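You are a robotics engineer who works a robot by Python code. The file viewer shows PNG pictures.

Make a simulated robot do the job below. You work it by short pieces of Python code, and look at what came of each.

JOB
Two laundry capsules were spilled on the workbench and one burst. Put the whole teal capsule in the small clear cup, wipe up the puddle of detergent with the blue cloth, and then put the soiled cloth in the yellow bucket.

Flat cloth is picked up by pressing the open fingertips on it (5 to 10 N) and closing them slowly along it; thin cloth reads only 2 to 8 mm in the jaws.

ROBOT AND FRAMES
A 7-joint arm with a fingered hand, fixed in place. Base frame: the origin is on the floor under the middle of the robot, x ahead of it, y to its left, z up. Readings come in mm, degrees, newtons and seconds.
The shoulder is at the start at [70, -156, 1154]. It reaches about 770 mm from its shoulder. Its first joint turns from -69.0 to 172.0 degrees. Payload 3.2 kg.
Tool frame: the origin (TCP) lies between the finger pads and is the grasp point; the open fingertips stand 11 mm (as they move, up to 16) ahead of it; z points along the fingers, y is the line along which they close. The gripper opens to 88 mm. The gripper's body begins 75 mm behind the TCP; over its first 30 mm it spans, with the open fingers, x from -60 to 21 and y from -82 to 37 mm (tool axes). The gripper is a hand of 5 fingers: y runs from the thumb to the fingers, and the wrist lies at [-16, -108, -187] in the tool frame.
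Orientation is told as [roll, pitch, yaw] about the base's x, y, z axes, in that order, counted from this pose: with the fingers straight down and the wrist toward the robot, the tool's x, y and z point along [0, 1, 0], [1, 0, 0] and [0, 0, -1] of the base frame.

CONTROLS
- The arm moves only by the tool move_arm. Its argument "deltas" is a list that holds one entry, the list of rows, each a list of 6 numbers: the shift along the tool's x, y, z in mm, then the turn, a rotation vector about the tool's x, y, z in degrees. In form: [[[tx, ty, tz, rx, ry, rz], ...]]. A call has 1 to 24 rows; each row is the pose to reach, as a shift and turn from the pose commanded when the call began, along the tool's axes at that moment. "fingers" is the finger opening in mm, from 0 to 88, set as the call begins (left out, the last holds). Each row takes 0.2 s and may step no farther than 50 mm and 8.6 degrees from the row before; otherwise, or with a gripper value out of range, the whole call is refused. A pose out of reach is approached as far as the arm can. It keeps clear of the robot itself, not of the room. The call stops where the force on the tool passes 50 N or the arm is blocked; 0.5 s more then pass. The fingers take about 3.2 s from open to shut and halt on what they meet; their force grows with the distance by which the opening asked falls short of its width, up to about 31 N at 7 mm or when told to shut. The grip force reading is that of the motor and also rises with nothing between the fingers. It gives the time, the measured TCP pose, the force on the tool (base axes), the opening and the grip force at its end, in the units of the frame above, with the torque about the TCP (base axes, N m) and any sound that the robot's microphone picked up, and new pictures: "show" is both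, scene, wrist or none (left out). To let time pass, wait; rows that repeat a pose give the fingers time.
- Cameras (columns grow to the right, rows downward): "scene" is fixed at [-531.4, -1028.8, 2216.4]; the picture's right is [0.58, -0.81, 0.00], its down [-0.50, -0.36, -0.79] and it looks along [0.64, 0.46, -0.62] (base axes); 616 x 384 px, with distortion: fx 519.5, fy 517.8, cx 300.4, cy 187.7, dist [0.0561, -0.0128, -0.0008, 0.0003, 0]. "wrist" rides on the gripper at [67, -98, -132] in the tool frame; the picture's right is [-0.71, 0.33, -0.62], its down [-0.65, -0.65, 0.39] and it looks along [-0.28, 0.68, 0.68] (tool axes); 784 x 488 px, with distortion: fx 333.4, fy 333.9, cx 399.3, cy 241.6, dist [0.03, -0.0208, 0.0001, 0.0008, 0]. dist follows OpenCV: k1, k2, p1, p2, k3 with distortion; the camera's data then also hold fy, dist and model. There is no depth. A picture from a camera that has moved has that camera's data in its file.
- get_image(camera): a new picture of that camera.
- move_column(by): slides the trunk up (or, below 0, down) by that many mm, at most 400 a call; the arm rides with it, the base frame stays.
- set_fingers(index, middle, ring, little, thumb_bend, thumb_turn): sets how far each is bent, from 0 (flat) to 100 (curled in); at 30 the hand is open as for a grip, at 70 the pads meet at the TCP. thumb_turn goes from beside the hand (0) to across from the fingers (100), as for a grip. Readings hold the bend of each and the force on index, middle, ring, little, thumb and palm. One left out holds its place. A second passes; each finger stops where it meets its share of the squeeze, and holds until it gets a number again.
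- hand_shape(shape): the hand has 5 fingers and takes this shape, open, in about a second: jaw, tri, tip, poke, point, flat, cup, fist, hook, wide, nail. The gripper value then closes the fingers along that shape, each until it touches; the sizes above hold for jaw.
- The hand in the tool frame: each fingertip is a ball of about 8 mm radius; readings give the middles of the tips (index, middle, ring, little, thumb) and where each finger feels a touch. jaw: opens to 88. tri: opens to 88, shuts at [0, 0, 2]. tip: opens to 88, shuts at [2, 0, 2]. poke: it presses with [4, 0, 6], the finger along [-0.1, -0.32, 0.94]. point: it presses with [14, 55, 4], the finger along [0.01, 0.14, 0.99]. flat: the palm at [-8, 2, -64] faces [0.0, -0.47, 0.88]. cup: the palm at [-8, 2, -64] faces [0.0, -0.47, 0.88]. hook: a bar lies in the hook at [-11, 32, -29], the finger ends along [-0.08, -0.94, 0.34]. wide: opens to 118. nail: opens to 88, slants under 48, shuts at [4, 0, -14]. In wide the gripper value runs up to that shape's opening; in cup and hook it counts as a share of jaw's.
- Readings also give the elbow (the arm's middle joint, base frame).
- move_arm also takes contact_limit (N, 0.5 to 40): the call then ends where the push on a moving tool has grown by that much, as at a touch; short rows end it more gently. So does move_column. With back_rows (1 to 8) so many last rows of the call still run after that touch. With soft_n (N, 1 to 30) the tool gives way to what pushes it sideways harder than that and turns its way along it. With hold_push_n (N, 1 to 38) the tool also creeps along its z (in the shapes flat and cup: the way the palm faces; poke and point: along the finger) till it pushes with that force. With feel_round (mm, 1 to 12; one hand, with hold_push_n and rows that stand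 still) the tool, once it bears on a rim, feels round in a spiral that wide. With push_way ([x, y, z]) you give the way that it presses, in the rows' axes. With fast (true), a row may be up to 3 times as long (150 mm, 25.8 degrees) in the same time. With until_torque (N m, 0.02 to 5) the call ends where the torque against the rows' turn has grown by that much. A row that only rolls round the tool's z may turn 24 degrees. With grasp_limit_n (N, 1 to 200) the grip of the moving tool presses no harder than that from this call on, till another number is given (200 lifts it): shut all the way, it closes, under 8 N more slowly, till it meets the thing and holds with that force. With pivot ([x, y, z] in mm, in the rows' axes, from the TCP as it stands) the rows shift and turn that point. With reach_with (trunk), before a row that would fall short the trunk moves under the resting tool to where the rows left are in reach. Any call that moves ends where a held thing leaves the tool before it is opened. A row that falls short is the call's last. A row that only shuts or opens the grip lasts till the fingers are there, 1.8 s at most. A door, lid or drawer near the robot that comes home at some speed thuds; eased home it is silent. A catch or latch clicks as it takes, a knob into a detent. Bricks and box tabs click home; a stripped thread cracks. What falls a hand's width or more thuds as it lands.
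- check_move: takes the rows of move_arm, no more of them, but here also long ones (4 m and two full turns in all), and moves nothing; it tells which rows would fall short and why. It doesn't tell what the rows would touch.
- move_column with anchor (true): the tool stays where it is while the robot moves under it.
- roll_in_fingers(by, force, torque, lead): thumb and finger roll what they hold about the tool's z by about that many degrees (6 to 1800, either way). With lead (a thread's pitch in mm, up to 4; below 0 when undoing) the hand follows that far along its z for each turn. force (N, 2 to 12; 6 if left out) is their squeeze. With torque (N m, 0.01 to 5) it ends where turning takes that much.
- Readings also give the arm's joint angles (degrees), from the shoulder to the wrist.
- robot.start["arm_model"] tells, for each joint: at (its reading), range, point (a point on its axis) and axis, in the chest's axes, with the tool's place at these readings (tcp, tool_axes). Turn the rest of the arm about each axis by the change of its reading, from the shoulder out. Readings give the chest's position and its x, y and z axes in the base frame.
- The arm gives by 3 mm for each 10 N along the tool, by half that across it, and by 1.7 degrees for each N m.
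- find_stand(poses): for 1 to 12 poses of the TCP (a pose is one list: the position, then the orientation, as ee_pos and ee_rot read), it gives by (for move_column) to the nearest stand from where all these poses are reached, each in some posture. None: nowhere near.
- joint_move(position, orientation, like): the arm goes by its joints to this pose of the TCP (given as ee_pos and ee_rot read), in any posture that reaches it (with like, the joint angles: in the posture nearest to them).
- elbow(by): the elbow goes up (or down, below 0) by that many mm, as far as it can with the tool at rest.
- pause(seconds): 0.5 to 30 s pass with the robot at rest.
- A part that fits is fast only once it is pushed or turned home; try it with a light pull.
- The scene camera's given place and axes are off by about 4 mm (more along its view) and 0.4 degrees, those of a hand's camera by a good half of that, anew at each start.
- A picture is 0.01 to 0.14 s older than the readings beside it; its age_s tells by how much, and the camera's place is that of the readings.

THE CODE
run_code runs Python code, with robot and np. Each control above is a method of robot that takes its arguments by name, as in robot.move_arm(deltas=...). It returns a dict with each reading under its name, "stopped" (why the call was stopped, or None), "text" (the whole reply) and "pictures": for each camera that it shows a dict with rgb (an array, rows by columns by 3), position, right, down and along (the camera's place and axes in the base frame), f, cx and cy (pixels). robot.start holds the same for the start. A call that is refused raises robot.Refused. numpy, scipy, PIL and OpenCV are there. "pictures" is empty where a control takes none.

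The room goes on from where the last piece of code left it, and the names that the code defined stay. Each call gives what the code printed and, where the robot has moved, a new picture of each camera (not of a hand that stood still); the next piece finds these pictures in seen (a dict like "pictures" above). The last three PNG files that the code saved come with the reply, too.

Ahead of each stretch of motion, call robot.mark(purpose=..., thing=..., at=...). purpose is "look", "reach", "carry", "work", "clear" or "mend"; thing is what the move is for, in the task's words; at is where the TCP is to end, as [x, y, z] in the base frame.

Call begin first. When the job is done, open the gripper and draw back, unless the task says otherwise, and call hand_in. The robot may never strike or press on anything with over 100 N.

Request:
begin()

```text
The code runs in /workdir/runs/start0.
time: 0.0
ee_pos: [368.0, -139.4, 1378.0]
ee_rot: [0.1, 0.0, 0.0]
wrist_force: [-1.0, -0.1, -0.2]
ft_torque: [0.02, -0.05, 0.0]
opening: 87.9
gripper_force: 0.0
shape: jaw
bend: [30.0, 30.0, 30.0, 30.0, 30.0, 98.0]
finger forces: [0.1, 0.1, 0.0, 0.0, 0.0, 0.0]
fingertips: [[8.2, 49.4, -0.7], [-9.6, 51.5, 2.3], [-27.9, 50.9, -1.4], [-45.4, 46.9, -20.2], [-0.4, -53.3, 1.6]]
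joint angles: [164.1, 44.7, 77.5, 82.5, 114.3, 107.2, -141.4]
elbow: [127.0, -309.0, 1342.3]
trunk travel left (down, up): [-780.0, 60.0]
chest position: [-0.2, -2.1, 1153.6]
chest axes: [[1.0, -0.0002, -0.0002], [0.0002, 1.0, 0.0013], [0.0002, -0.0013, 1.0]]
at 0 s; pictures: scene, wrist
```

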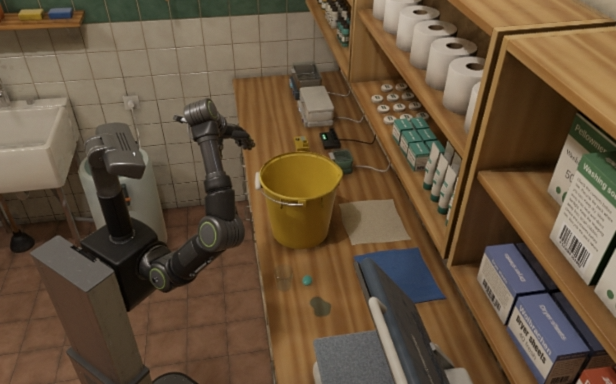

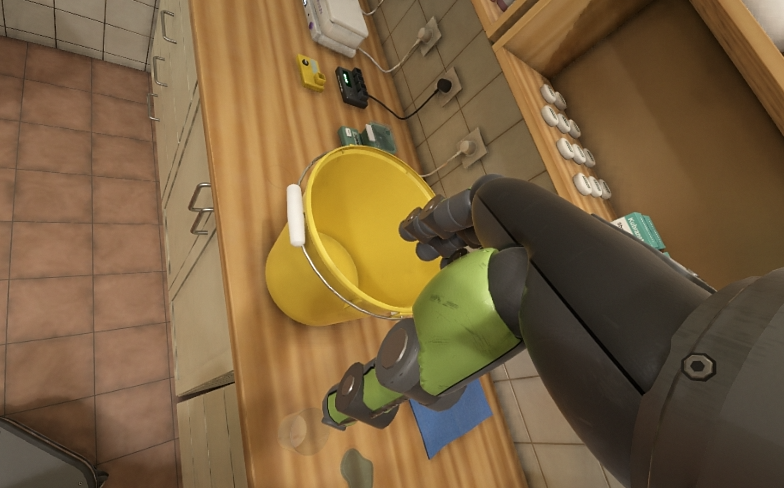

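```python
import cv2, numpy as np
from PIL import Image
s=robot.start
for k,v in s.items():
    if k not in('pictures','text'): print(k,v)
for c,p in s['pictures'].items():
    print(c,{k:v for k,v in p.items() if k!='rgb'})
def crop(p,x0,y0,x1,y1,k,name):
    im=p['rgb'] if isinstance(p,dict) else p
    c=cv2.resize(np.ascontiguousarray(im[y0:y1,x0:x1]),None,fx=k,fy=k,interpolation=cv2.INTER_CUBIC)
    Image.fromarray(c).save(name)
S0=s['pictures']['scene'];W0=s['pictures']['wrist']
crop(S0,240,230,460,384,6,'a.png')
crop(W0,240,340,540,488,4,'b.png')
crop(S0,160,80,460,290,4,'c.png')
```

```text
stopped None
time 0.0
ee_pos [368.0, -139.4, 1378.0]
ee_rot [0.1, 0.0, 0.0]
wrist_force [-1.0, -0.1, -0.2]
ft_torque [0.02, -0.05, 0.0]
opening 87.9
gripper_force 0.0
shape jaw
bend [30.0, 30.0, 30.0, 30.0, 30.0, 98.0]
finger forces [0.1, 0.1, 0.0, 0.0, 0.0, 0.0]
fingertips [[8.2, 49.4, -0.7], [-9.6, 51.5, 2.3], [-27.9, 50.9, -1.4], [-45.4, 46.9, -20.2], [-0.4, -53.3, 1.6]]
joint angles [164.1, 44.7, 77.5, 82.5, 114.3, 107.2, -141.4]
elbow [127.0, -309.0, 1342.3]
trunk travel left (down, up) [-780.0, 60.0]
chest position [-0.2, -2.1, 1153.6]
chest axes [[1.0, -0.0002, -0.0002], [0.0002, 1.0, 0.0013], [0.0002, -0.0013, 1.0]]
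arm_model {'at': [164.12, 44.74, 77.47, 82.52, 114.31, 107.2, -141.42], 'range': [[-66.0, 170.0], [-23.0, 147.0], [-147.0, 147.0], [2.0, 144.0], [-164.0, 164.0], [-115.0, 115.0], [-172.0, 172.0]], 'point': [[69.8, -88.6, 0.4], [69.8, -154.2, 0.5], [84.3, -206.7, 51.5], [129.2, -309.4, 187.4], [173.7, -273.8, 270.5], [259.8, -151.1, 411.4], [292.9, -151.1, 367.4]], 'axis': [[0.0, -1.0, 0.0013], [0.9619, -0.0003, -0.2735], [0.1942, -0.703, 0.6841], [-0.8972, 0.1546, 0.4136], [0.4185, 0.5967, 0.6847], [-0.4978, 0.7813, -0.3766], [0.602, -0.0013, -0.7985]], 'slides': [False, False, False, False, False, False, False], 'tcp': [367.6, -135.2, 224.6], 'tool_axes': [[0.0002, 1.0, -0.0015], [1.0, -0.0002, 0.0002], [0.0002, -0.0015, -1.0]]}
scene {'position': array([ -531.4, -1028.8,  2216.4]), 'right': array([ 0.5797, -0.8149,  0.    ]), 'down': array([-0.5013, -0.3566, -0.7883]), 'along': array([ 0.6424,  0.457 , -0.6152]), 'f': 519.5, 'cx': 300.4, 'cy': 187.7, 'fy': 517.8, 'dist': array([ 0.0561, -0.0128, -0.0008,  0.0003,  0.    ]), 'model': 'radial', 'age_s': 0.091}
wrist {'position': array([ 270.6,  -72.1, 1509.6]), 'right': array([ 0.3318, -0.709 ,  0.6224]), 'down': array([-0.6533, -0.6486, -0.3905]), 'along': array([ 0.6805, -0.277 , -0.6784]), 'f': 333.4, 'cx': 399.3, 'cy': 241.6, 'fy': 333.9, 'dist': array([ 0.03  , -0.0208,  0.0001,  0.0008,  0.    ]), 'model': 'radial', 'age_s': 0.043}
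at 0 s; pictures: a.png, b.png, c.png
```

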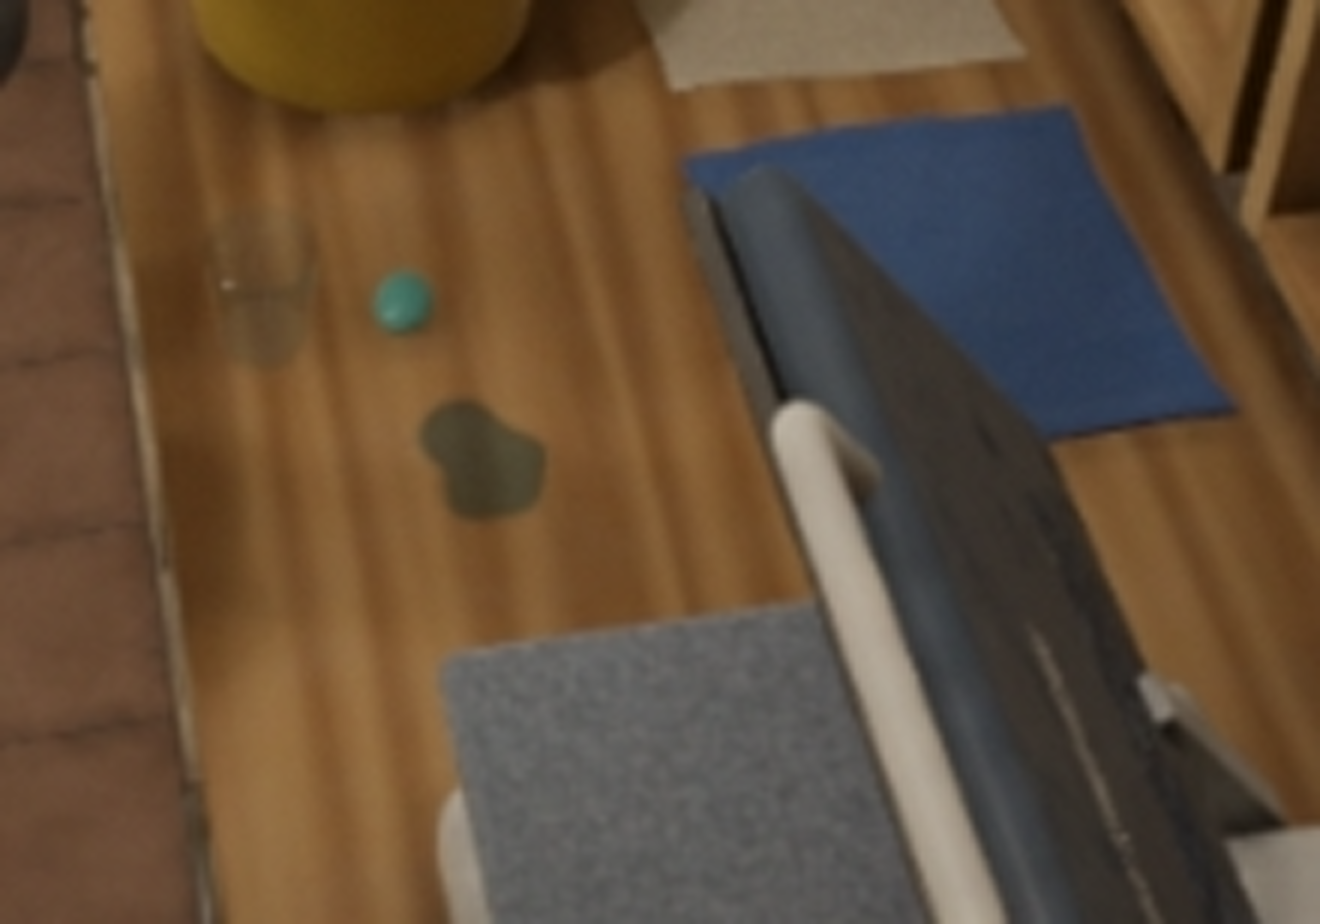

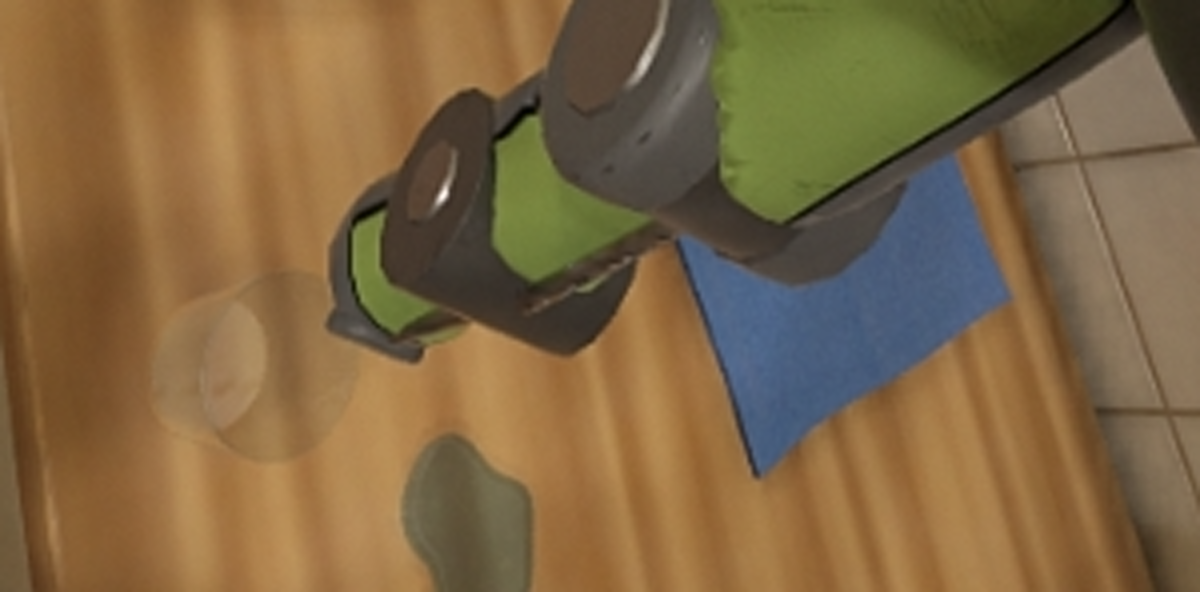

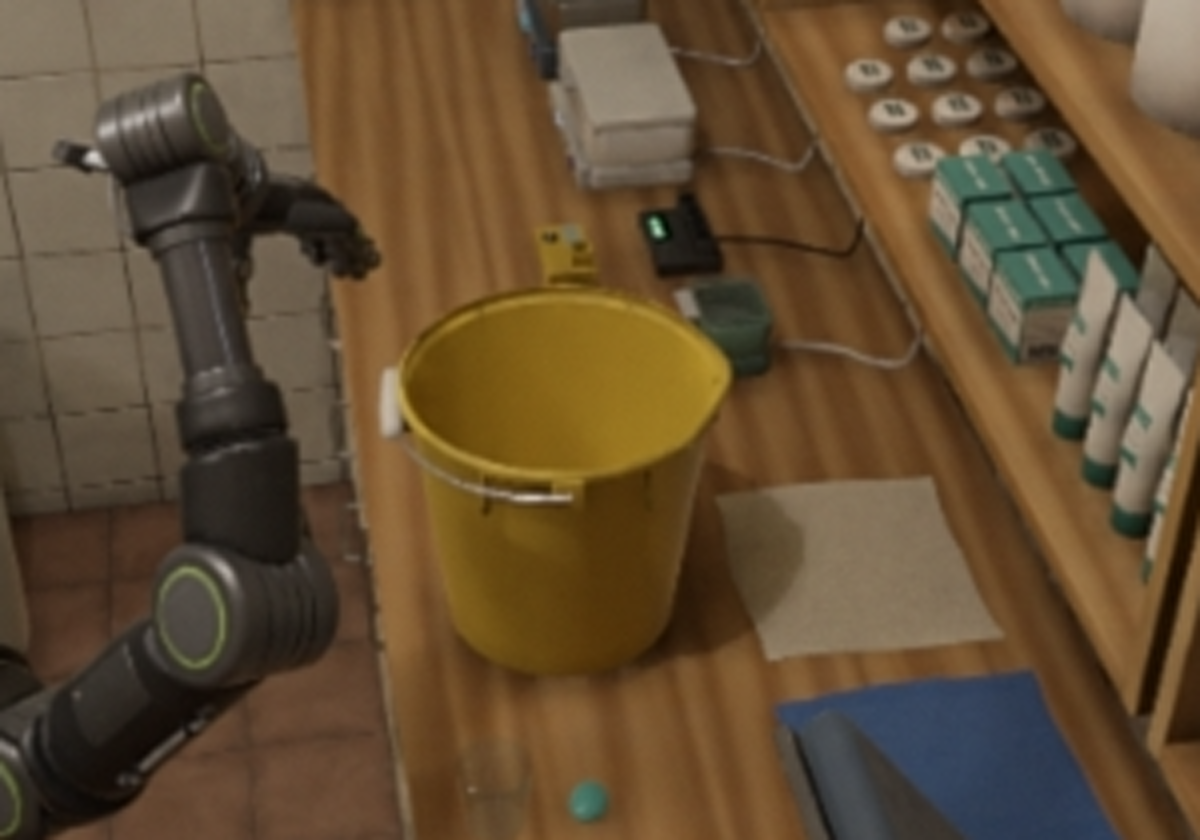

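```python
from scipy.spatial.transform import Rotation as Rot
def Kof(p): return np.array([[p['f'],0,p['cx']],[0,p.get('fy',p['f']),p['cy']],[0,0,1.]])
def ray(p,u,v):
    n=cv2.undistortPoints(np.array([[[u,v]]],float),Kof(p),np.array(p['dist'],float))[0,0]
    d=n[0]*np.array(p['right'])+n[1]*np.array(p['down'])+np.array(p['along'])
    return np.array(p['position'],float),d/np.linalg.norm(d)
def onz(p,u,v,z):
    o,d=ray(p,u,v);return o+d*(z-o[2])/d[2]
def proj(p,X):
    X=np.atleast_2d(np.array(X,float))-p['position']
    C=np.stack([X@p['right'],X@p['down'],X@p['along']],1)
    return cv2.projectPoints(C,np.zeros(3),np.zeros(3),Kof(p),np.array(p['dist'],float))[0][:,0]
def tri(*obs):
    A=np.zeros((3,3));b=np.zeros(3);rs=[ray(*o) for o in obs]
    for o,d in rs:
        M=np.eye(3)-np.outer(d,d);A+=M;b+=M@o
    X=np.linalg.solve(A,b)
    return X.round(1),[round(float(np.linalg.norm(np.cross(X-o,d))),1) for o,d in rs]
def cp(x0,y0,k): return lambda X,Y:(x0+(X+.5)/k-.5,y0+(Y+.5)/k-.5)
a=cp(240,230,6);b=cp(240,340,4);c=cp(160,80,4)
print('cloth corner',tri((S0,*a(1238,408)),(W0,*b(1012,297))))
print('puddle top',tri((S0,*a(460,400)),(W0,*b(452,433))))
print('cup bottom',tri((S0,*a(265,335)),(W0,*b(208,367))))
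print('cup top',tri((S0,*a(262,250)),(W0,*b(280,367))))
print('yellow thing',tri((S0,*c(566,255)),(W0,311,72)))
print('green led',tri((S0,*c(656,225)),(W0,346,79)))
print('bucket handle',tri((S0,*c(391,402)),(W0,296,215)))
# average multiple frames for noise
def avg(cam,n=8):
    ps=[robot.get_image(camera=cam) for _ in range(n)]
    ps=[q['pictures'][cam] if 'pictures' in q else q for q in ps]
    p=dict(ps[-1]);p['rgb']=np.mean([q['rgb'].astype(float) for q in ps],0).round().astype(np.uint8);return p
S0a=avg('scene');W0a=avg('wrist')
crop(S0a,260,255,350,325,14,'a.png')
crop(W0a,180,0,520,340,4,'b.png')
crop(S0a,0,0,616,384,2,'c.png')
```

```text
cloth corner (array([ 647.7, -767.5,  899. ]), [1.9, 1.9])
puddle top (array([ 411.9, -423.3,  894.5]), [2.3, 2.3])
cup bottom (array([ 387.2, -306.6,  890.4]), [0.5, 0.5])
cup top (array([ 386.6, -306.6,  959.5]), [0.6, 0.6])
yellow thing (array([1131.5,  148.5,  898.4]), [7.7, 7.7])
green led (array([1209.3,   76.4,  920.7]), [3.3, 3.3])
bucket handle (array([ 554. ,  -74.6, 1129.4]), [1.4, 1.4])
at 0 s; pictures: a.png, b.png, c.png
```

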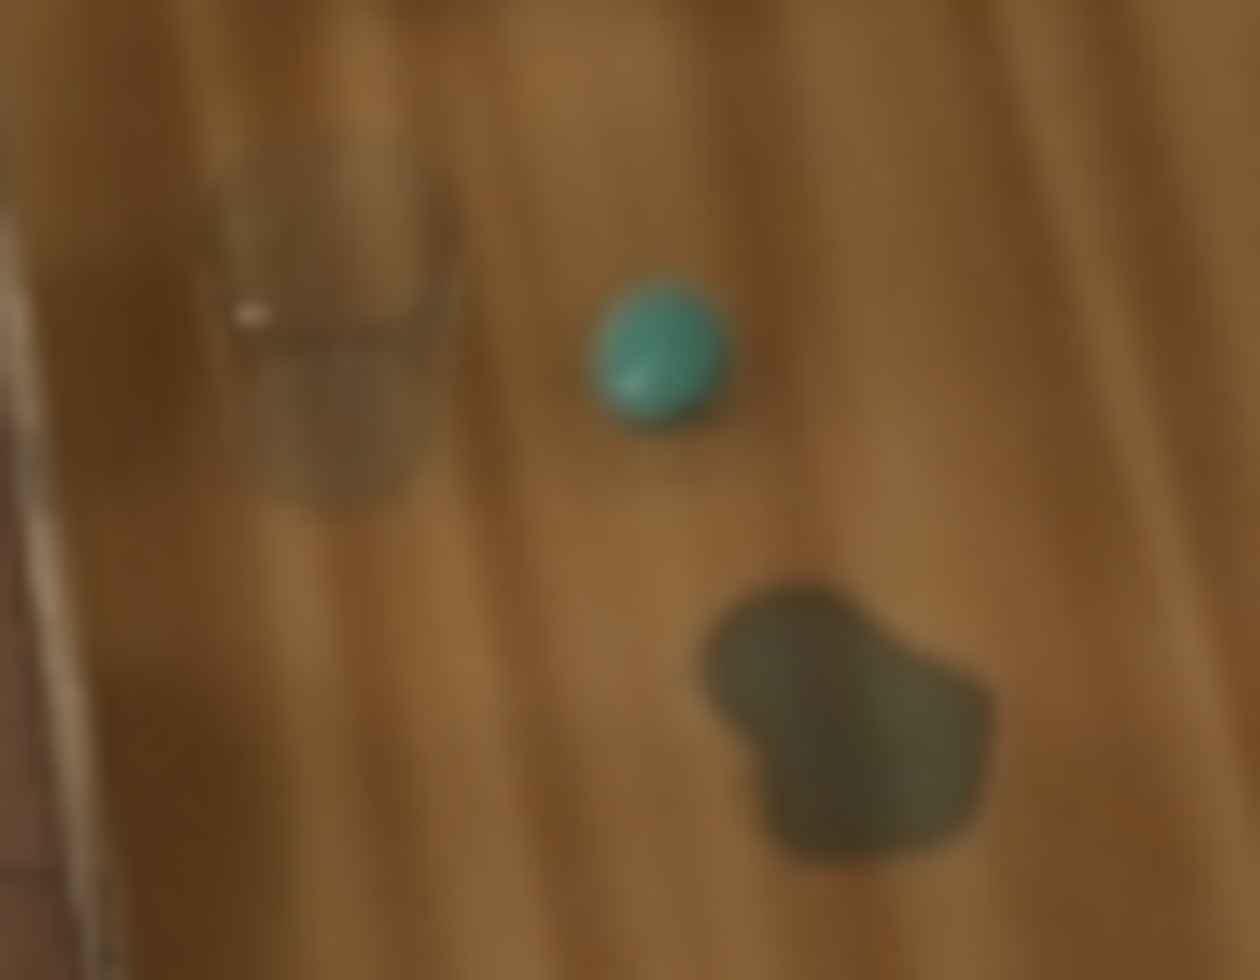

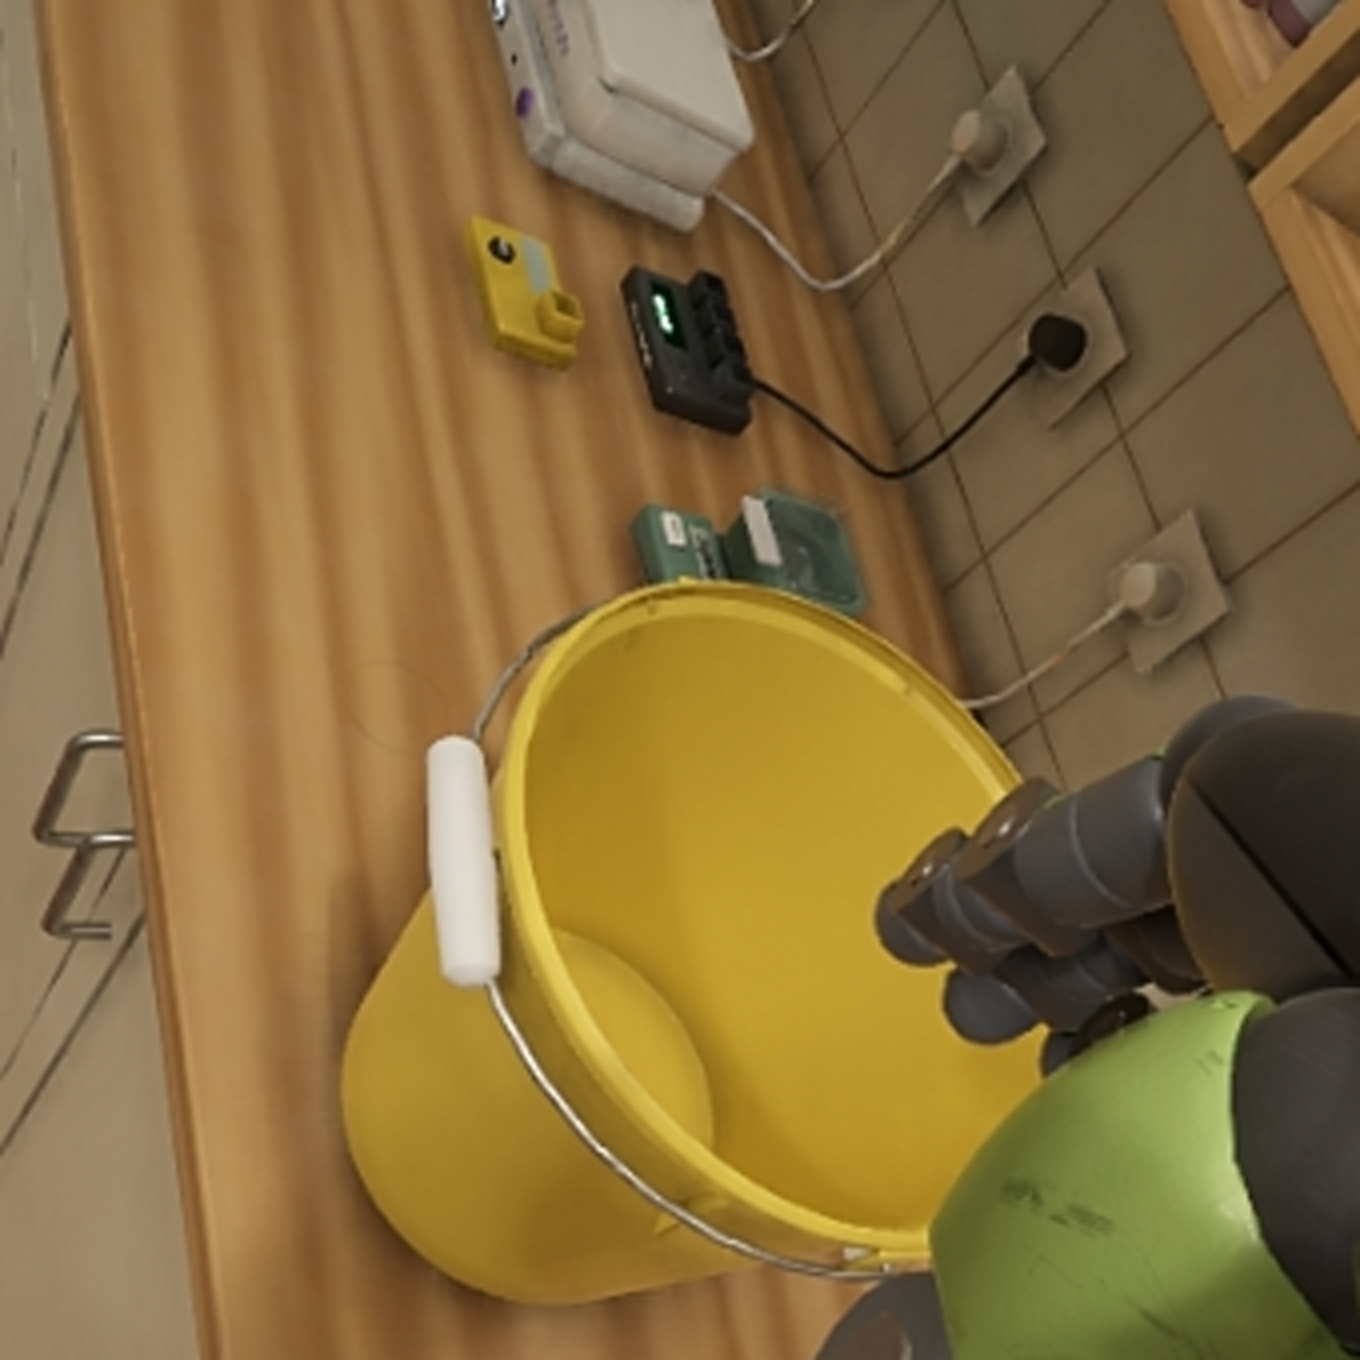

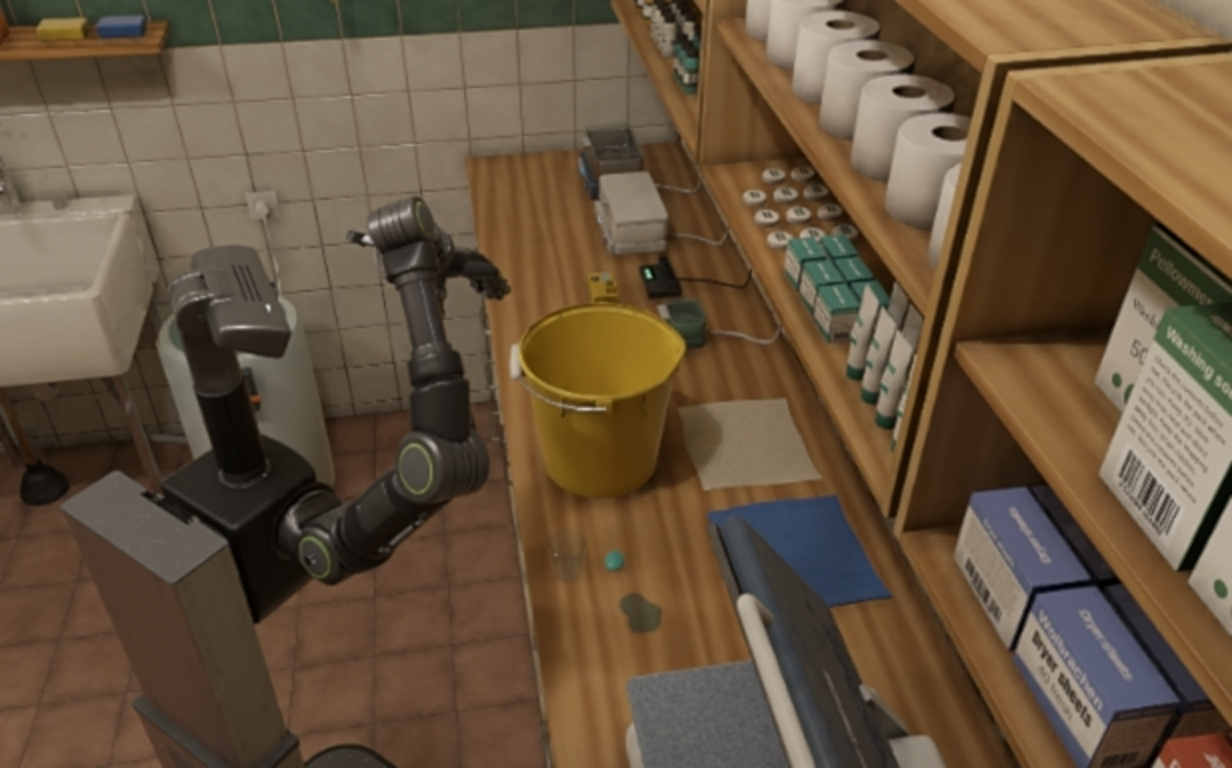

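```python
ZB=894
def topdown(p,z,xr=(100,1000),yr=(-1000,100),res=1.0,grid=100,name=None):
    xs=np.arange(xr[1],xr[0],-res);ys=np.arange(yr[1],yr[0],-res)
    X,Y=np.meshgrid(xs,ys,indexing='ij')
    P=np.stack([X.ravel(),Y.ravel(),np.full(X.size,z)],1)-p['position']
    C=np.stack([P@p['right'],P@p['down'],P@p['along']],1)
    x=C[:,0]/C[:,2];y=C[:,1]/C[:,2];r2=x*x+y*y;k1,k2,p1,p2,k3=p['dist']
    f=1+k1*r2+k2*r2*r2
    u=(x*f+2*p1*x*y+p2*(r2+2*x*x))*p['f']+p['cx'];v=(y*f+p1*(r2+2*y*y)+2*p2*x*y)*p['fy']+p['cy']
    bad=(C[:,2]<1)|(r2>2.6);u[bad]=-10
    im=cv2.remap(np.ascontiguousarray(p['rgb']),u.reshape(X.shape).astype(np.float32),v.reshape(X.shape).astype(np.float32),cv2.INTER_CUBIC)
    if grid:
        ov=im.copy()
        for gx in np.arange(np.ceil(xr[0]/grid)*grid,xr[1],grid):
            r=int((xr[1]-gx)/res);cv2.line(ov,(0,r),(im.shape[1],r),(255,255,255),1);cv2.putText(im,'x%d'%gx,(2,r-2),0,.45,(255,255,0),1);cv2.putText(ov,'x%d'%gx,(2,r-2),0,.45,(255,255,0),1)
        for gy in np.arange(np.ceil(yr[0]/grid)*grid,yr[1],grid):
            cc=int((yr[1]-gy)/res);cv2.line(ov,(cc,0),(cc,im.shape[0]),(255,255,255),1);cv2.putText(im,'y%d'%gy,(cc+2,12),0,.45,(255,255,0),1);cv2.putText(ov,'y%d'%gy,(cc+2,12),0,.45,(255,255,0),1)
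        im=cv2.addWeighted(im,.7,ov,.3,0)
    if name: Image.fromarray(im).save(name)
    return im
topdown(S0a,ZB,name='a.png');topdown(W0a,ZB,name='b.png')
d=cp(260,255,14)
print('capsule',onz(S0,*d(660,356),ZB+9),[onz(S0,*d(*q),ZB+9).round() for q in[(590,360),(732,352),(665,280),(655,432)]])
for q in [(687,158),(1068,106),(1238,408)]: print('cloth',onz(S0,*a(*q),ZB+3))
print('cloth',onz(W0,*b(760,476),ZB+3))
for z in (1130,1150,1170):
  print(z,[onz(S0,*c(*q),z).round() for q in[(398,375),(560,287),(733,375),(560,480)]])
e=cp(180,0,4)
for z in (1130,1150,1170):
  print(z,[onz(W0,*e(*q),z).round() for q in[(497,800),(700,583),(1015,775),(900,1258),(600,1105)]])
crop(S0a,300,230,500,384,6,'c.png')
```

```text
capsule [ 442.49060147 -361.70072202  903.        ] [array([ 432., -349.,  903.]), array([ 454., -375.,  903.]), array([ 463., -349.,  903.]), array([ 422., -374.,  903.])]
cloth [ 636.27927822 -430.52063262  897.        ]
cloth [ 806.01750673 -593.20289654  897.        ]
cloth [ 646.99328978 -767.0830147   897.        ]
cloth [ 473.57412026 -603.64244051  897.        ]
1130 [array([ 586.,  -56., 1130.]), array([ 782.,  -91., 1130.]), array([ 757., -296., 1130.]), array([ 549., -257., 1130.])]
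1150 [array([ 565.,  -74., 1150.]), array([ 757., -108., 1150.]), array([ 733., -309., 1150.]), array([ 529., -271., 1150.])]
1170 [array([ 545.,  -91., 1170.]), array([ 733., -126., 1170.]), array([ 709., -323., 1170.]), array([ 509., -285., 1170.])]
1130 [array([ 585.,  -69., 1130.]), array([ 752.,  -70., 1130.]), array([ 820., -246., 1130.]), array([ 545., -288., 1130.]), array([ 514., -160., 1130.])]
1150 [array([ 568.,  -69., 1150.]), array([ 727.,  -70., 1150.]), array([ 791., -237., 1150.]), array([ 530., -277., 1150.]), array([ 501., -155., 1150.])]
1170 [array([ 551.,  -69., 1170.]), array([ 701.,  -70., 1170.]), array([ 762., -228., 1170.]), array([ 516., -266., 1170.]), array([ 488., -150., 1170.])]
at 0 s; pictures: a.png, b.png, c.png
```

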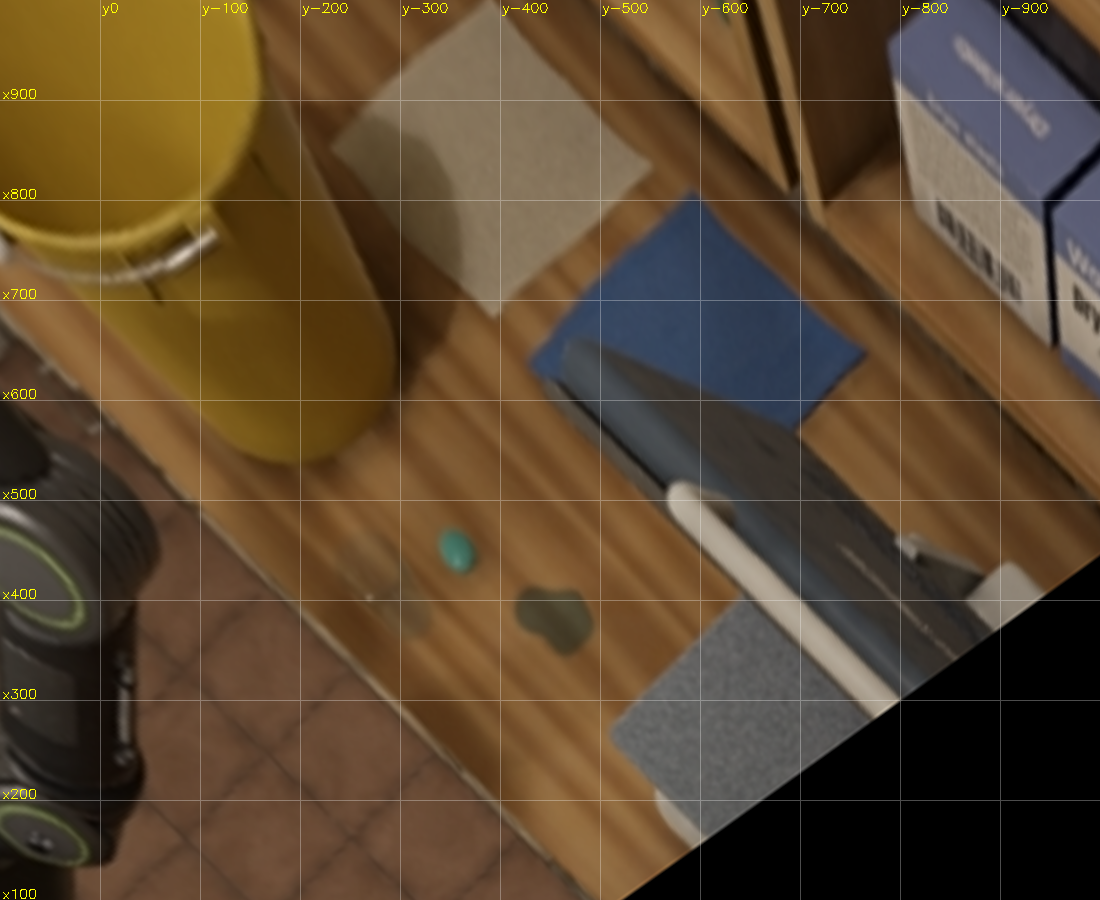

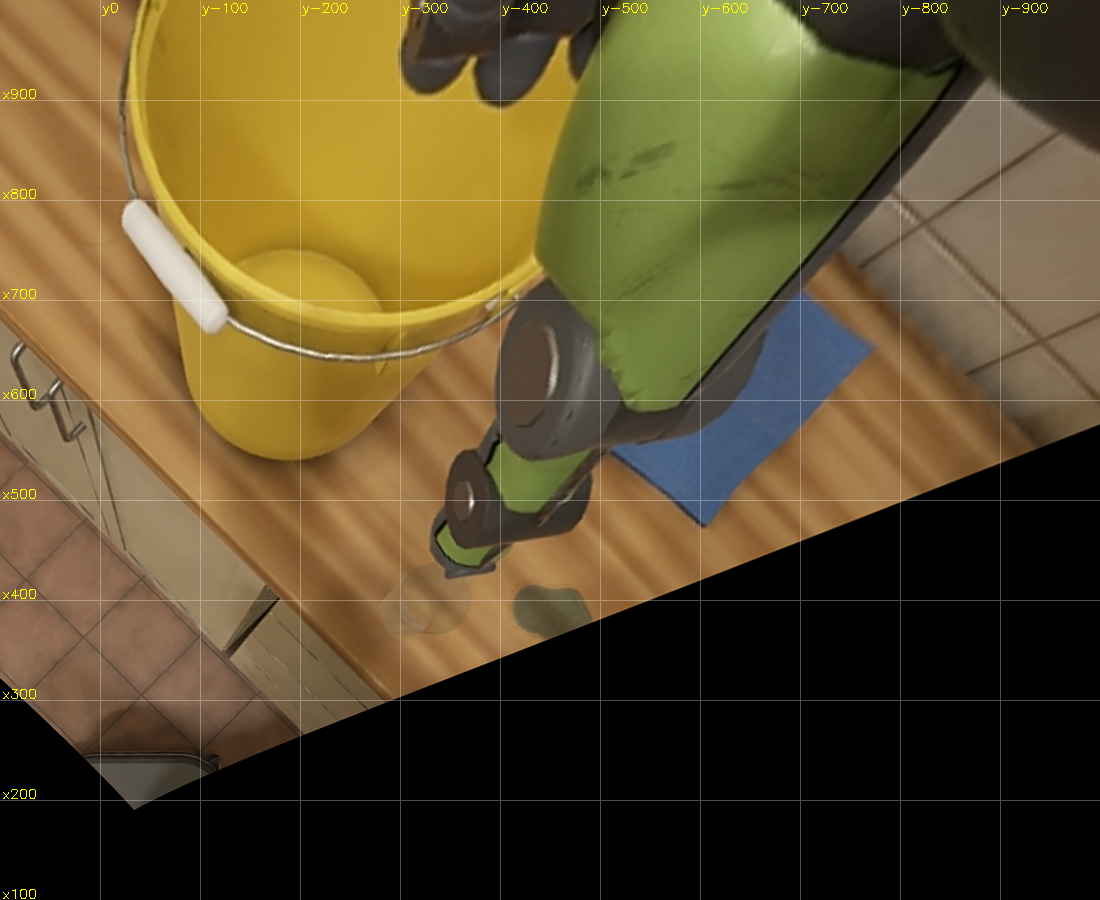

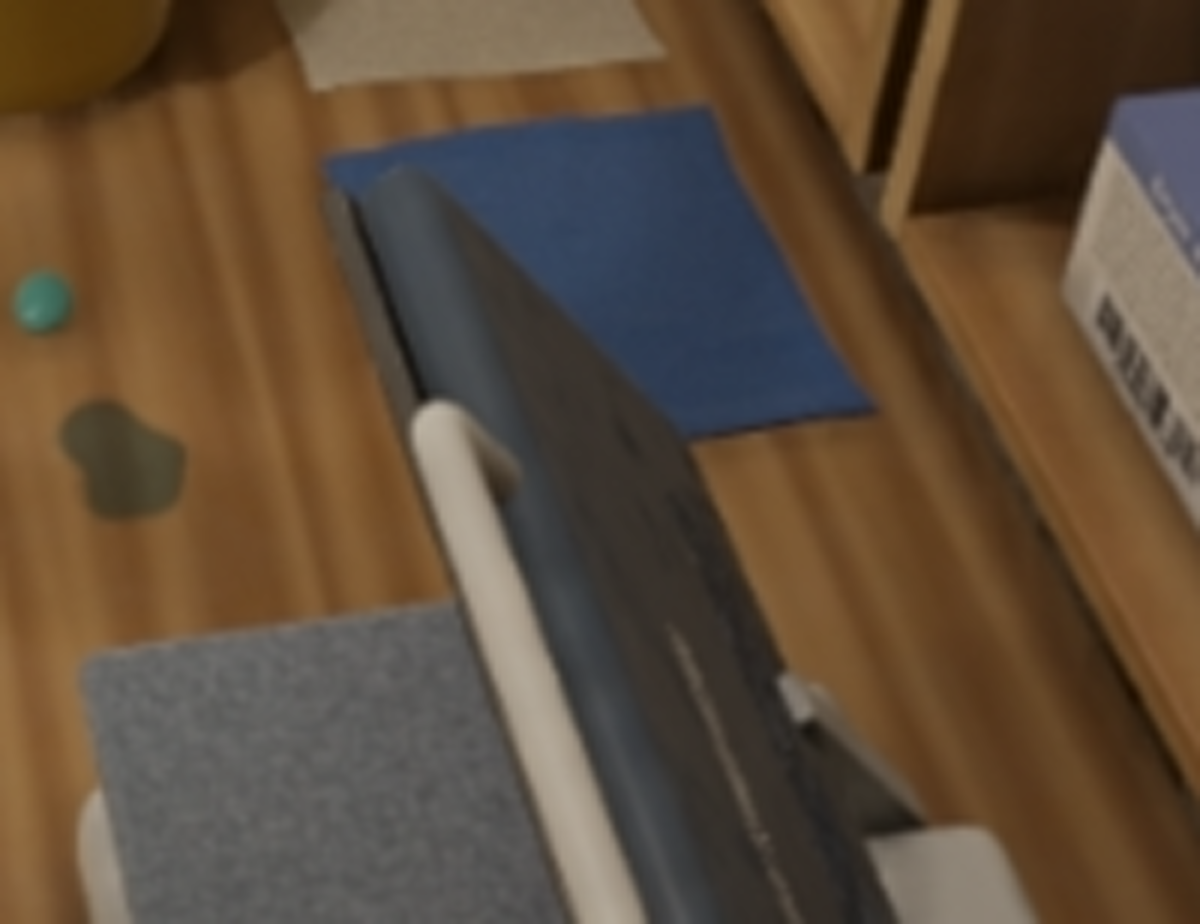

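```python
R0=np.array([[0,1,0],[1,0,0],[0,0,-1.]]).T
def RM(rpy): return Rot.from_euler('xyz',rpy,degrees=True).as_matrix()@R0
def RPY(R): return Rot.from_matrix(R@R0.T).as_euler('xyz',degrees=True)
last=dict(robot.start)
def uv(P): return np.array([(P[0]-P[1])/2**.5,(P[0]+P[1])/2**.5]+list(P[2:]))
def xy(u,v,z): return np.array([(u+v)/2**.5,(v-u)/2**.5,z])
def rows_for(poses,frm=None):
    p0,r0=frm if frm else (last['ee_pos'],last['ee_rot'])
    p0=np.array(p0,float);Ra=RM(r0);out=[]
    for p,r in poses:
        out.append([float(x) for x in np.r_[Ra.T@(np.array(p,float)-p0),Rot.from_matrix(Ra.T@RM(r)).as_rotvec(degrees=True)]])
    return out
from scipy.interpolate import PchipInterpolator
def path(wps,step=35,ang=6,frm=None,n=None):
    p0,r0=frm if frm else (last['ee_pos'],last['ee_rot'])
    Q=np.array([np.r_[p0,r0]]+[np.r_[p,r] for p,r in wps],float)
    seg=np.maximum(np.linalg.norm(np.diff(Q[:,:3],axis=0),axis=1)/step,np.linalg.norm(np.diff(Q[:,3:],axis=0),axis=1)/ang)+1e-6
    t=np.r_[0,np.cumsum(seg)];f=PchipInterpolator(t,Q)
    n=n or max(2,int(np.ceil(t[-1]))+2)
    w=np.ones(n)
    if n>=5: w[[0,-1]]=.35;w[[1,-2]]=.75
    s=np.cumsum(w)/w.sum()*t[-1]
    return [(q[:3],q[3:]) for q in f(s)]
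KEYS=['stopped','time','ee_pos','ee_rot','wrist_force','opening','gripper_force','finger forces','joint angles','elbow']
def rep(r,full=False):
    global last
    if 'ee_pos' in r: last=r
    if full: print(r['text'])
    else: print({k:r.get(k) for k in KEYS},[ (k,r[k]) for k in r if 'sound' in k or 'hear' in k])
    return r
def run(poses,full=False,**kw): return rep(robot.move_arm(deltas=[rows_for(poses)],**kw),full)
def chk(poses,frm=None): print(robot.check_move(deltas=[rows_for(poses,frm)])['text'])
print('shelf',tri((S0,350,82),(W0,*e(1245,175))));print(uv(tri((S0,350,82),(W0,*e(1245,175)))[0]))
P=path([([440,-365,1020],[0,0,12])])
print(len(P));chk(P)
chk([([440,-365,1020],[0,0,12]),([442,-362,905],[0,0,12]),([387,-307,975],[0,0,12]),(xy(800,30,950),[0,0,-45]),(xy(820,30,905),[0,0,-45]),(xy(850,30,905),[0,0,-45]),(xy(877,30,905),[0,0,-45])])
for u in (800,830,850,877):
    print(u,robot.find_stand(poses=[[*map(float,xy(u,30,905)),0,0,-45]])['text'])
print(robot.find_stand(poses=[[645,-187,1380,0,0,-10],[645,-187,1200,0,0,-10]])['text'])
```

```text
shelf (array([1052. , -132.9, 1318.2]), [2.5, 2.5])
[ 837.85082503  649.90184259 1318.2       ]
15
would fall short: row 12, 13, 14, 15 (row 12: joint 7 at its end (1 is at the shoulder); short by 18.0 mm and 1.0 degrees; another posture of the arm reaches the last pose; with reach_with the robot looks for a place from which the rows are in reach)
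fingertips at the last pose, as now bent (base frame): [[487.0, -344.0, 1022.0], [493.0, -362.0, 1018.0], [495.0, -380.0, 1022.0], [495.0, -399.0, 1041.0], [388.0, -374.0, 1019.0]]
would fall short: row 1, 2, 3, 5, 6, 7 (row 1: joint 7 at its end (1 is at the shoulder); short by 84.0 mm and 2.0 degrees; no clear posture reaches the last pose from here; with reach_with the robot looks for a place from which the rows are in reach)
fingertips at the last pose, as now bent (base frame): [[683.0, -627.0, 907.0], [671.0, -641.0, 903.0], [657.0, -653.0, 907.0], [642.0, -663.0, 926.0], [604.0, -560.0, 904.0]]
800 by: None
830 by: None
850 by: None
877 by: None
by: None
at 0 s; pictures: scene, wrist
```

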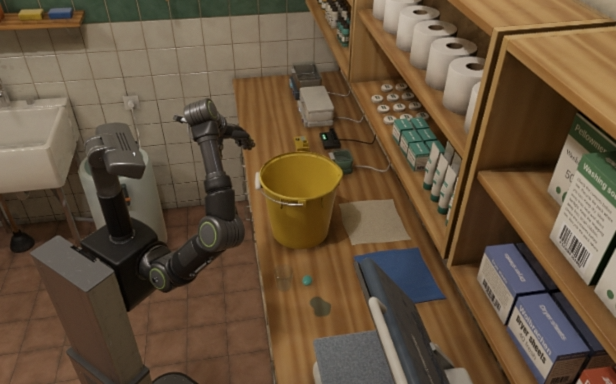

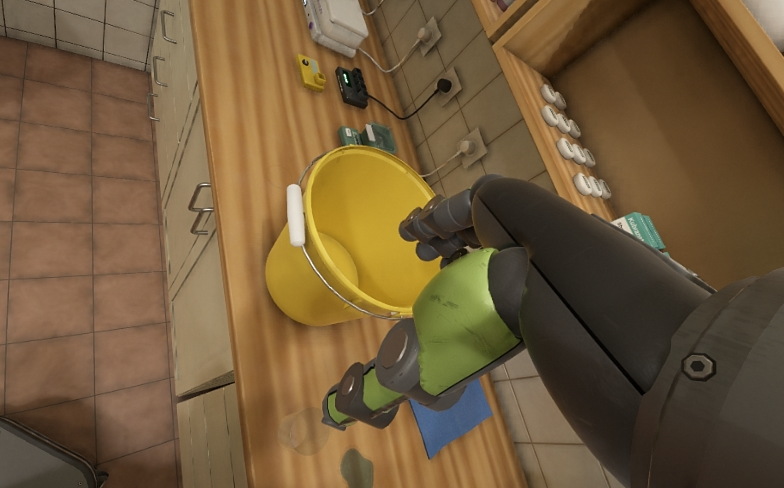

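```python
AM=robot.start['arm_model'];AT=np.array(AM['at']);RG=np.array(AM['range']);PT=np.array(AM['point']);AX=np.array(AM['axis']);AX/=np.linalg.norm(AX,axis=1)[:,None]
CH=np.array(robot.start['chest position']);CA=np.array(robot.start['chest axes']).T
def rodr(a,t):
    K=np.array([[0,-a[2],a[1]],[a[2],0,-a[0]],[-a[1],a[0],0]]);return np.eye(3)+np.sin(t)*K+(1-np.cos(t))*K@K
def fk(q,dz=0):
    R=np.eye(3);t=np.zeros(3);pts=[];axs=[]
    for i in range(7):
        pts.append(R@PT[i]+t);axs.append(R@AX[i])
        Ri=rodr(AX[i],np.radians(q[i]-AT[i]));t=t+R@(PT[i]-Ri@PT[i]);R=R@Ri
    o=CH+[0,0,dz]
    return CA@(R@np.array(AM['tcp'])+t)+o,CA@R@np.array(AM['tool_axes']).T,np.array(pts)@CA.T+o,np.array(axs)@CA.T
def ik(p,r,q0,dz=0,it=150,m=2):
    q=np.array(q0,float);Rt=RM(r)
    for _ in range(it):
        x,R,pts,axs=fk(q,dz)
        e=np.r_[np.array(p)-x,200*Rot.from_matrix(Rt@R.T).as_rotvec()]
        if np.linalg.norm(e)<.3:break
        J=np.r_[np.cross(axs,x-pts).T,200*axs.T]
        for k in range(2):
            dq=np.degrees(J.T@np.linalg.solve(J@J.T+100*np.eye(6),e))
            sat=((q<=RG[:,0]+m+1e-6)&(dq<0))|((q>=RG[:,1]-m-1e-6)&(dq>0))
            if not sat.any():break
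            J[:,sat]=0
        dq*=min(1,15/np.abs(dq).max());q=np.clip(q+dq,RG[:,0]+m,RG[:,1]-m)
    return q,np.linalg.norm(e)
rng=np.random.default_rng(0)
def sols(p,r,dz=0,n=25):
    out=[];best=1e9
    for _ in range(n):
        q,e=ik(p,r,rng.uniform(RG[:,0],RG[:,1]),dz,it=60);best=min(best,e)
        if e<1: out.append(q)
    return out,best
np.set_printoptions(suppress=True,precision=1,linewidth=160)
x,R,pts,axs=fk(AT);print('in tool',(pts-x)@R,axs@R)
for nm,p,r in [('caps',[442,-362,905],[0,0,12]),('caps',[442,-362,905],[0,0,-10]),('cloth',xy(800,30,905),[0,0,-45]),('cloth',xy(850,30,905),[0,0,-45]),('puddle',[382,-455,905],[0,0,-45]),('bucket',[640,-187,1300],[0,0,-10]),('bucket',[640,-187,1380],[0,-30,-10])]:
    o,bst=sols(p,r);print(nm,p,r,'best',round(bst,1))
    for q in sorted(o,key=lambda q:q[0]): print('   ',q,'elbow',fk(q)[2][3])
print(robot.find_stand(poses=[[442,-362,905,0,0,12]]))
```

```text
in tool [[  46.9 -297.9  224.1]
 [ -18.7 -297.8  224.1]
 [ -71.3 -283.3  173.2]
 [-174.2 -238.4   37.4]
 [-138.7 -193.9  -45.7]
 [ -16.2 -107.8 -186.8]
 [ -16.1  -74.7 -142.8]] [[-1.   0.   0. ]
 [ 0.   1.   0.3]
 [-0.7  0.2 -0.7]
 [ 0.2 -0.9 -0.4]
 [ 0.6  0.4 -0.7]
 [ 0.8 -0.5  0.4]
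 [ 0.   0.6  0.8]]
caps [442, -362, 905] [0, 0, 12] best 0.0
    [ -62.8   74.4 -123.6  108.8  -94.   -48.8   -8.4] elbow [  37.4 -402.  1119.9]
    [  4.  117.9 145.  108.7 129.6  19.2 154.7] elbow [  85.4 -383.5 1257.1]
    [  4.1 117.8 145.  108.7 -50.6 -19.3 -25.1] elbow [  85.3 -383.7 1256.9]
    [ 30.  107.  128.9 108.7 -74.2 -30.1 -11.5] elbow [  59.  -400.4 1207.5]
    [ 45.6 104.3 116.5 108.7 100.7  34.2 170. ] elbow [  52.  -403.4 1188.7]
    [ 45.8 104.2 116.4 108.7 100.7  34.3 170. ] elbow [  51.9 -403.4 1188.4]
    [ 93.5 -18.  -76.  108.8 -52.9  86.7  72.1] elbow [ 314.4 -105.7 1162. ]
    [113.7  -9.8 -59.2 108.8 -67.7  71.2  63.1] elbow [ 303.4 -137.9 1240.7]
    [144.1  17.8 -37.9 108.8 -97.   37.3  57.6] elbow [ 223.3 -249.  1328.1]
    [ 151.2   26.9  -34.4  108.8 -108.9   28.1   61.5] elbow [ 193.1 -283.2 1330.6]
    [ 153.5   29.8  -33.6  108.8   66.3  -25.4 -116.1] elbow [ 183.5 -293.3 1329.4]
    [168.  134.2  31.  108.7  61.8  77.9 162.3] elbow [  59.2 -344.5  989.5]
caps [442, -362, 905] [0, 0, -10] best 0.0
    [ -64.    73.6 -123.6  117.2 -117.7  -52.4   29.8] elbow [  33.4 -401.3 1118.9]
    [ -33.9   62.3 -144.8  117.2 -124.3  -63.7   21.8] elbow [  32.2 -384.  1057.3]
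    [   7.   117.9  145.   117.2 -107.1  -23.7   48.6] elbow [  80.  -383.4 1258.2]
    [   7.4   11.9 -144.8  117.2 -159.9  -94.9  -16.8] elbow [ 123.1 -223.6  919. ]
    [   7.6   11.6 -144.7  117.2   19.8   95.   162.9] elbow [ 124.  -222.3  918.8]
    [   7.6   11.5 -144.7  117.2 -160.2  -95.   -17.2] elbow [ 124.3 -222.1  918.8]
    [   7.8   11.3 -144.6  117.2   19.5   95.1  162.6] elbow [ 125.  -221.1  918.7]
    [   7.9   11.2 -144.5  117.2   19.4   95.1  162.5] elbow [ 125.3 -220.7  918.7]
    [  47.6  104.9  115.2  117.2   68.4   38.9 -141.6] elbow [  48.6 -403.  1189.3]
    [  95.6  103.9   73.6  117.2   64.5   48.  -147.3] elbow [  36.9 -404.  1142.8]
    [114.  -19.6 -58.1 117.2 -58.4  59.5  79.3] elbow [ 296.9  -95.7 1238.7]
    [ 114.9  -19.   -57.3  117.2  121.2  -58.7 -101.3] elbow [ 296.1  -97.9 1242.4]
    [134.4  -2.6 -42.4 117.2 -68.1  39.7  66.3] elbow [ 262.  -163.9 1313.4]
    [151.5  19.6 -32.6 117.2 -73.3  17.3  50.2] elbow [ 199.7 -254.1 1343.7]
    [162.4  35.9 -29.5 117.2 153.4  -3.3 170. ] elbow [ 151.2 -313.1 1330.8]
    [162.8  36.4 -29.4 117.2 161.8  -3.1 161.2] elbow [ 149.6 -314.9 1329.9]
    [ 167.6   43.   -29.2  117.2   59.     6.  -101.4] elbow [ 130.5 -335.8 1317. ]
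cloth [ 586.9 -544.5  905. ] [0, 0, -45] best 0.0
    [  61.3   26.6 -145.    36.5  158.9  -62.     2.9] elbow [ 269.  -282.3 1070.8]
    [  61.8   50.6  143.3   36.4   40.1   58.6 -154.6] elbow [ 230.6 -337.8 1093.2]
    [  61.9   50.7  142.9   36.4 -139.5  -58.6   25.5] elbow [ 230.4 -338.1 1093.5]
    [  62.    50.8  142.7   36.4   40.6   58.5 -154.5] elbow [ 230.4 -338.1 1093.6]
    [  65.2   53.1  131.7   36.6 -132.1  -56.8   27.8] elbow [ 228.1 -342.5 1101.3]
    [  70.7   55.3  116.4   36.6   57.6   54.2 -149.8] elbow [ 226.6 -346.4 1112.3]
    [  93.5   55.    61.4   36.4   92.2   43.9 -146.3] elbow [ 232.9 -345.7 1150.5]
    [  94.7   20.   -58.6   36.6 -113.7   38.1  170. ] elbow [ 295.3 -264.  1157.5]
    [ 97.8  22.1 -49.9  36.5  54.2 -35.5  -7.4] elbow [ 292.1 -269.9 1165.8]
    [101.1  25.4 -39.   36.4  37.8 -32.9  -2.7] elbow [ 286.6 -278.9 1174.2]
    [101.6  25.8 -37.5  36.6  35.6 -32.6  -2.1] elbow [ 285.9 -280.  1175.5]
    [103.4  28.  -31.   36.7  25.1 -31.4   1.5] elbow [ 282.1 -285.7 1179.6]
    [104.3  29.6 -26.4  36.5  17.5 -30.9   4.3] elbow [ 279.1 -290.2 1181.1]
    [104.3  47.9  26.1  36.4 -57.5 -36.2  30.1] elbow [ 246.  -332.6 1172.8]
    [ 106.8   42.1    7.4   36.4  144.9   32.6 -156.2] elbow [ 256.5 -320.2 1181.1]
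    [107.   40.1   1.9  36.5 -27.5 -31.7  21.3] elbow [ 260.  -315.8 1182.8]
cloth [ 622.3 -579.8  905. ] [0, 0, -45] best 31.5
puddle [382, -455, 905] [0, 0, -45] best 0.0
    [ -54.5   59.  -126.4  119.3 -136.1  -70.2   52.4] elbow [  -9.  -381.1 1077.4]
    [ -12.7  145.   139.6  119.3 -134.8  -14.8  122.3] elbow [ 133.  -313.7 1337.5]
    [-12.7 145.  139.6 119.3  45.4  14.8 -58. ] elbow [ 133.  -313.7 1337.5]
    [  -5.    21.5 -138.6  119.3   13.8   91.8 -165.5] elbow [  70.9 -264.8  928.5]
    [  32.3  118.1  120.9  119.3   57.8   42.2 -101. ] elbow [  30.7 -386.9 1242.6]
    [  57.2  113.6  103.2  119.3 -124.9  -50.5   71.5] elbow [  10.4 -394.9 1199.7]
    [  58.   -21.  -102.6  119.3  -37.    78.   133.8] elbow [ 277.9  -93.  1030.8]
    [ 131.3  123.3   50.3  119.3   42.1   72.5 -130.2] elbow [  -7.6 -375.8 1062.1]
    [ 141.7  128.9   45.3  119.3 -142.   -77.    44.3] elbow [  -2.1 -362.3 1031.5]
    [ 148.1  133.3   43.   119.3   34.8   80.  -140. ] elbow [   4.4 -350.3 1010.1]
    [168.   35.7 -40.4 119.3  47.1  15.4 -60.2] elbow [ 130.3 -316.1 1336.5]
    [ 168.    35.7  -40.4  119.3 -132.9  -15.3  119.7] elbow [ 130.3 -316.1 1336.5]
    [168.   35.7 -40.4 119.3  47.1  15.3 -60.3] elbow [ 130.3 -316.  1336.5]
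bucket [640, -187, 1300] [0, 0, -10] best 10.7
bucket [640, -187, 1380] [0, -30, -10] best 0.0
    [ 105.1  -18.2 -144.9   58.6  137.2  -83.   -12.9] elbow [ 296.4  -94.1 1238.9]
    [ 105.1  -18.2 -144.9   58.5  -42.8   83.   167.1] elbow [ 296.4  -94.3 1239. ]
    [ 106.4  -19.9 -141.2   58.6  -46.1   81.8  165.8] elbow [ 293.4  -88.7 1242.8]
    [ 108.2   25.1  136.6   58.6   35.1   85.5 -157. ] elbow [ 284.6 -244.6 1246.1]
    [ 111.5   27.8  128.9   58.5 -138.5  -83.5   25.6] elbow [ 277.1 -253.  1254.5]
    [ 112.5   28.6  126.5   58.6 -136.6  -82.8   26.4] elbow [ 274.7 -255.5 1257. ]
    [ 135.3   33.6   82.    58.5   75.7   68.4 -145. ] elbow [ 228.8 -270.6 1309.2]
    [ 146.1   30.5   60.8   58.5   91.6   60.4 -144. ] elbow [ 207.3 -261.2 1334.4]
    [ 150.3   28.    51.8   58.5   99.2   56.8 -144.4] elbow [ 198.5 -253.7 1344.8]
    [155.1 -20.5 -40.3  58.6  47.5 -44.4 -14.6] elbow [ 189.9  -86.6 1361.7]
    [ 158.3   19.8   31.    58.6  120.1   48.2 -148.2] elbow [ 180.3 -226.9 1366.7]
    [163.3   1.6  -0.5  58.5 -14.4 -38.7  13.6] elbow [ 167.9 -163.4 1383.7]
{'stopped': None, 'text': 'by: 0.0', 'by': 0.0, 'pictures': {}}
at 0 s; pictures: scene, wrist
```

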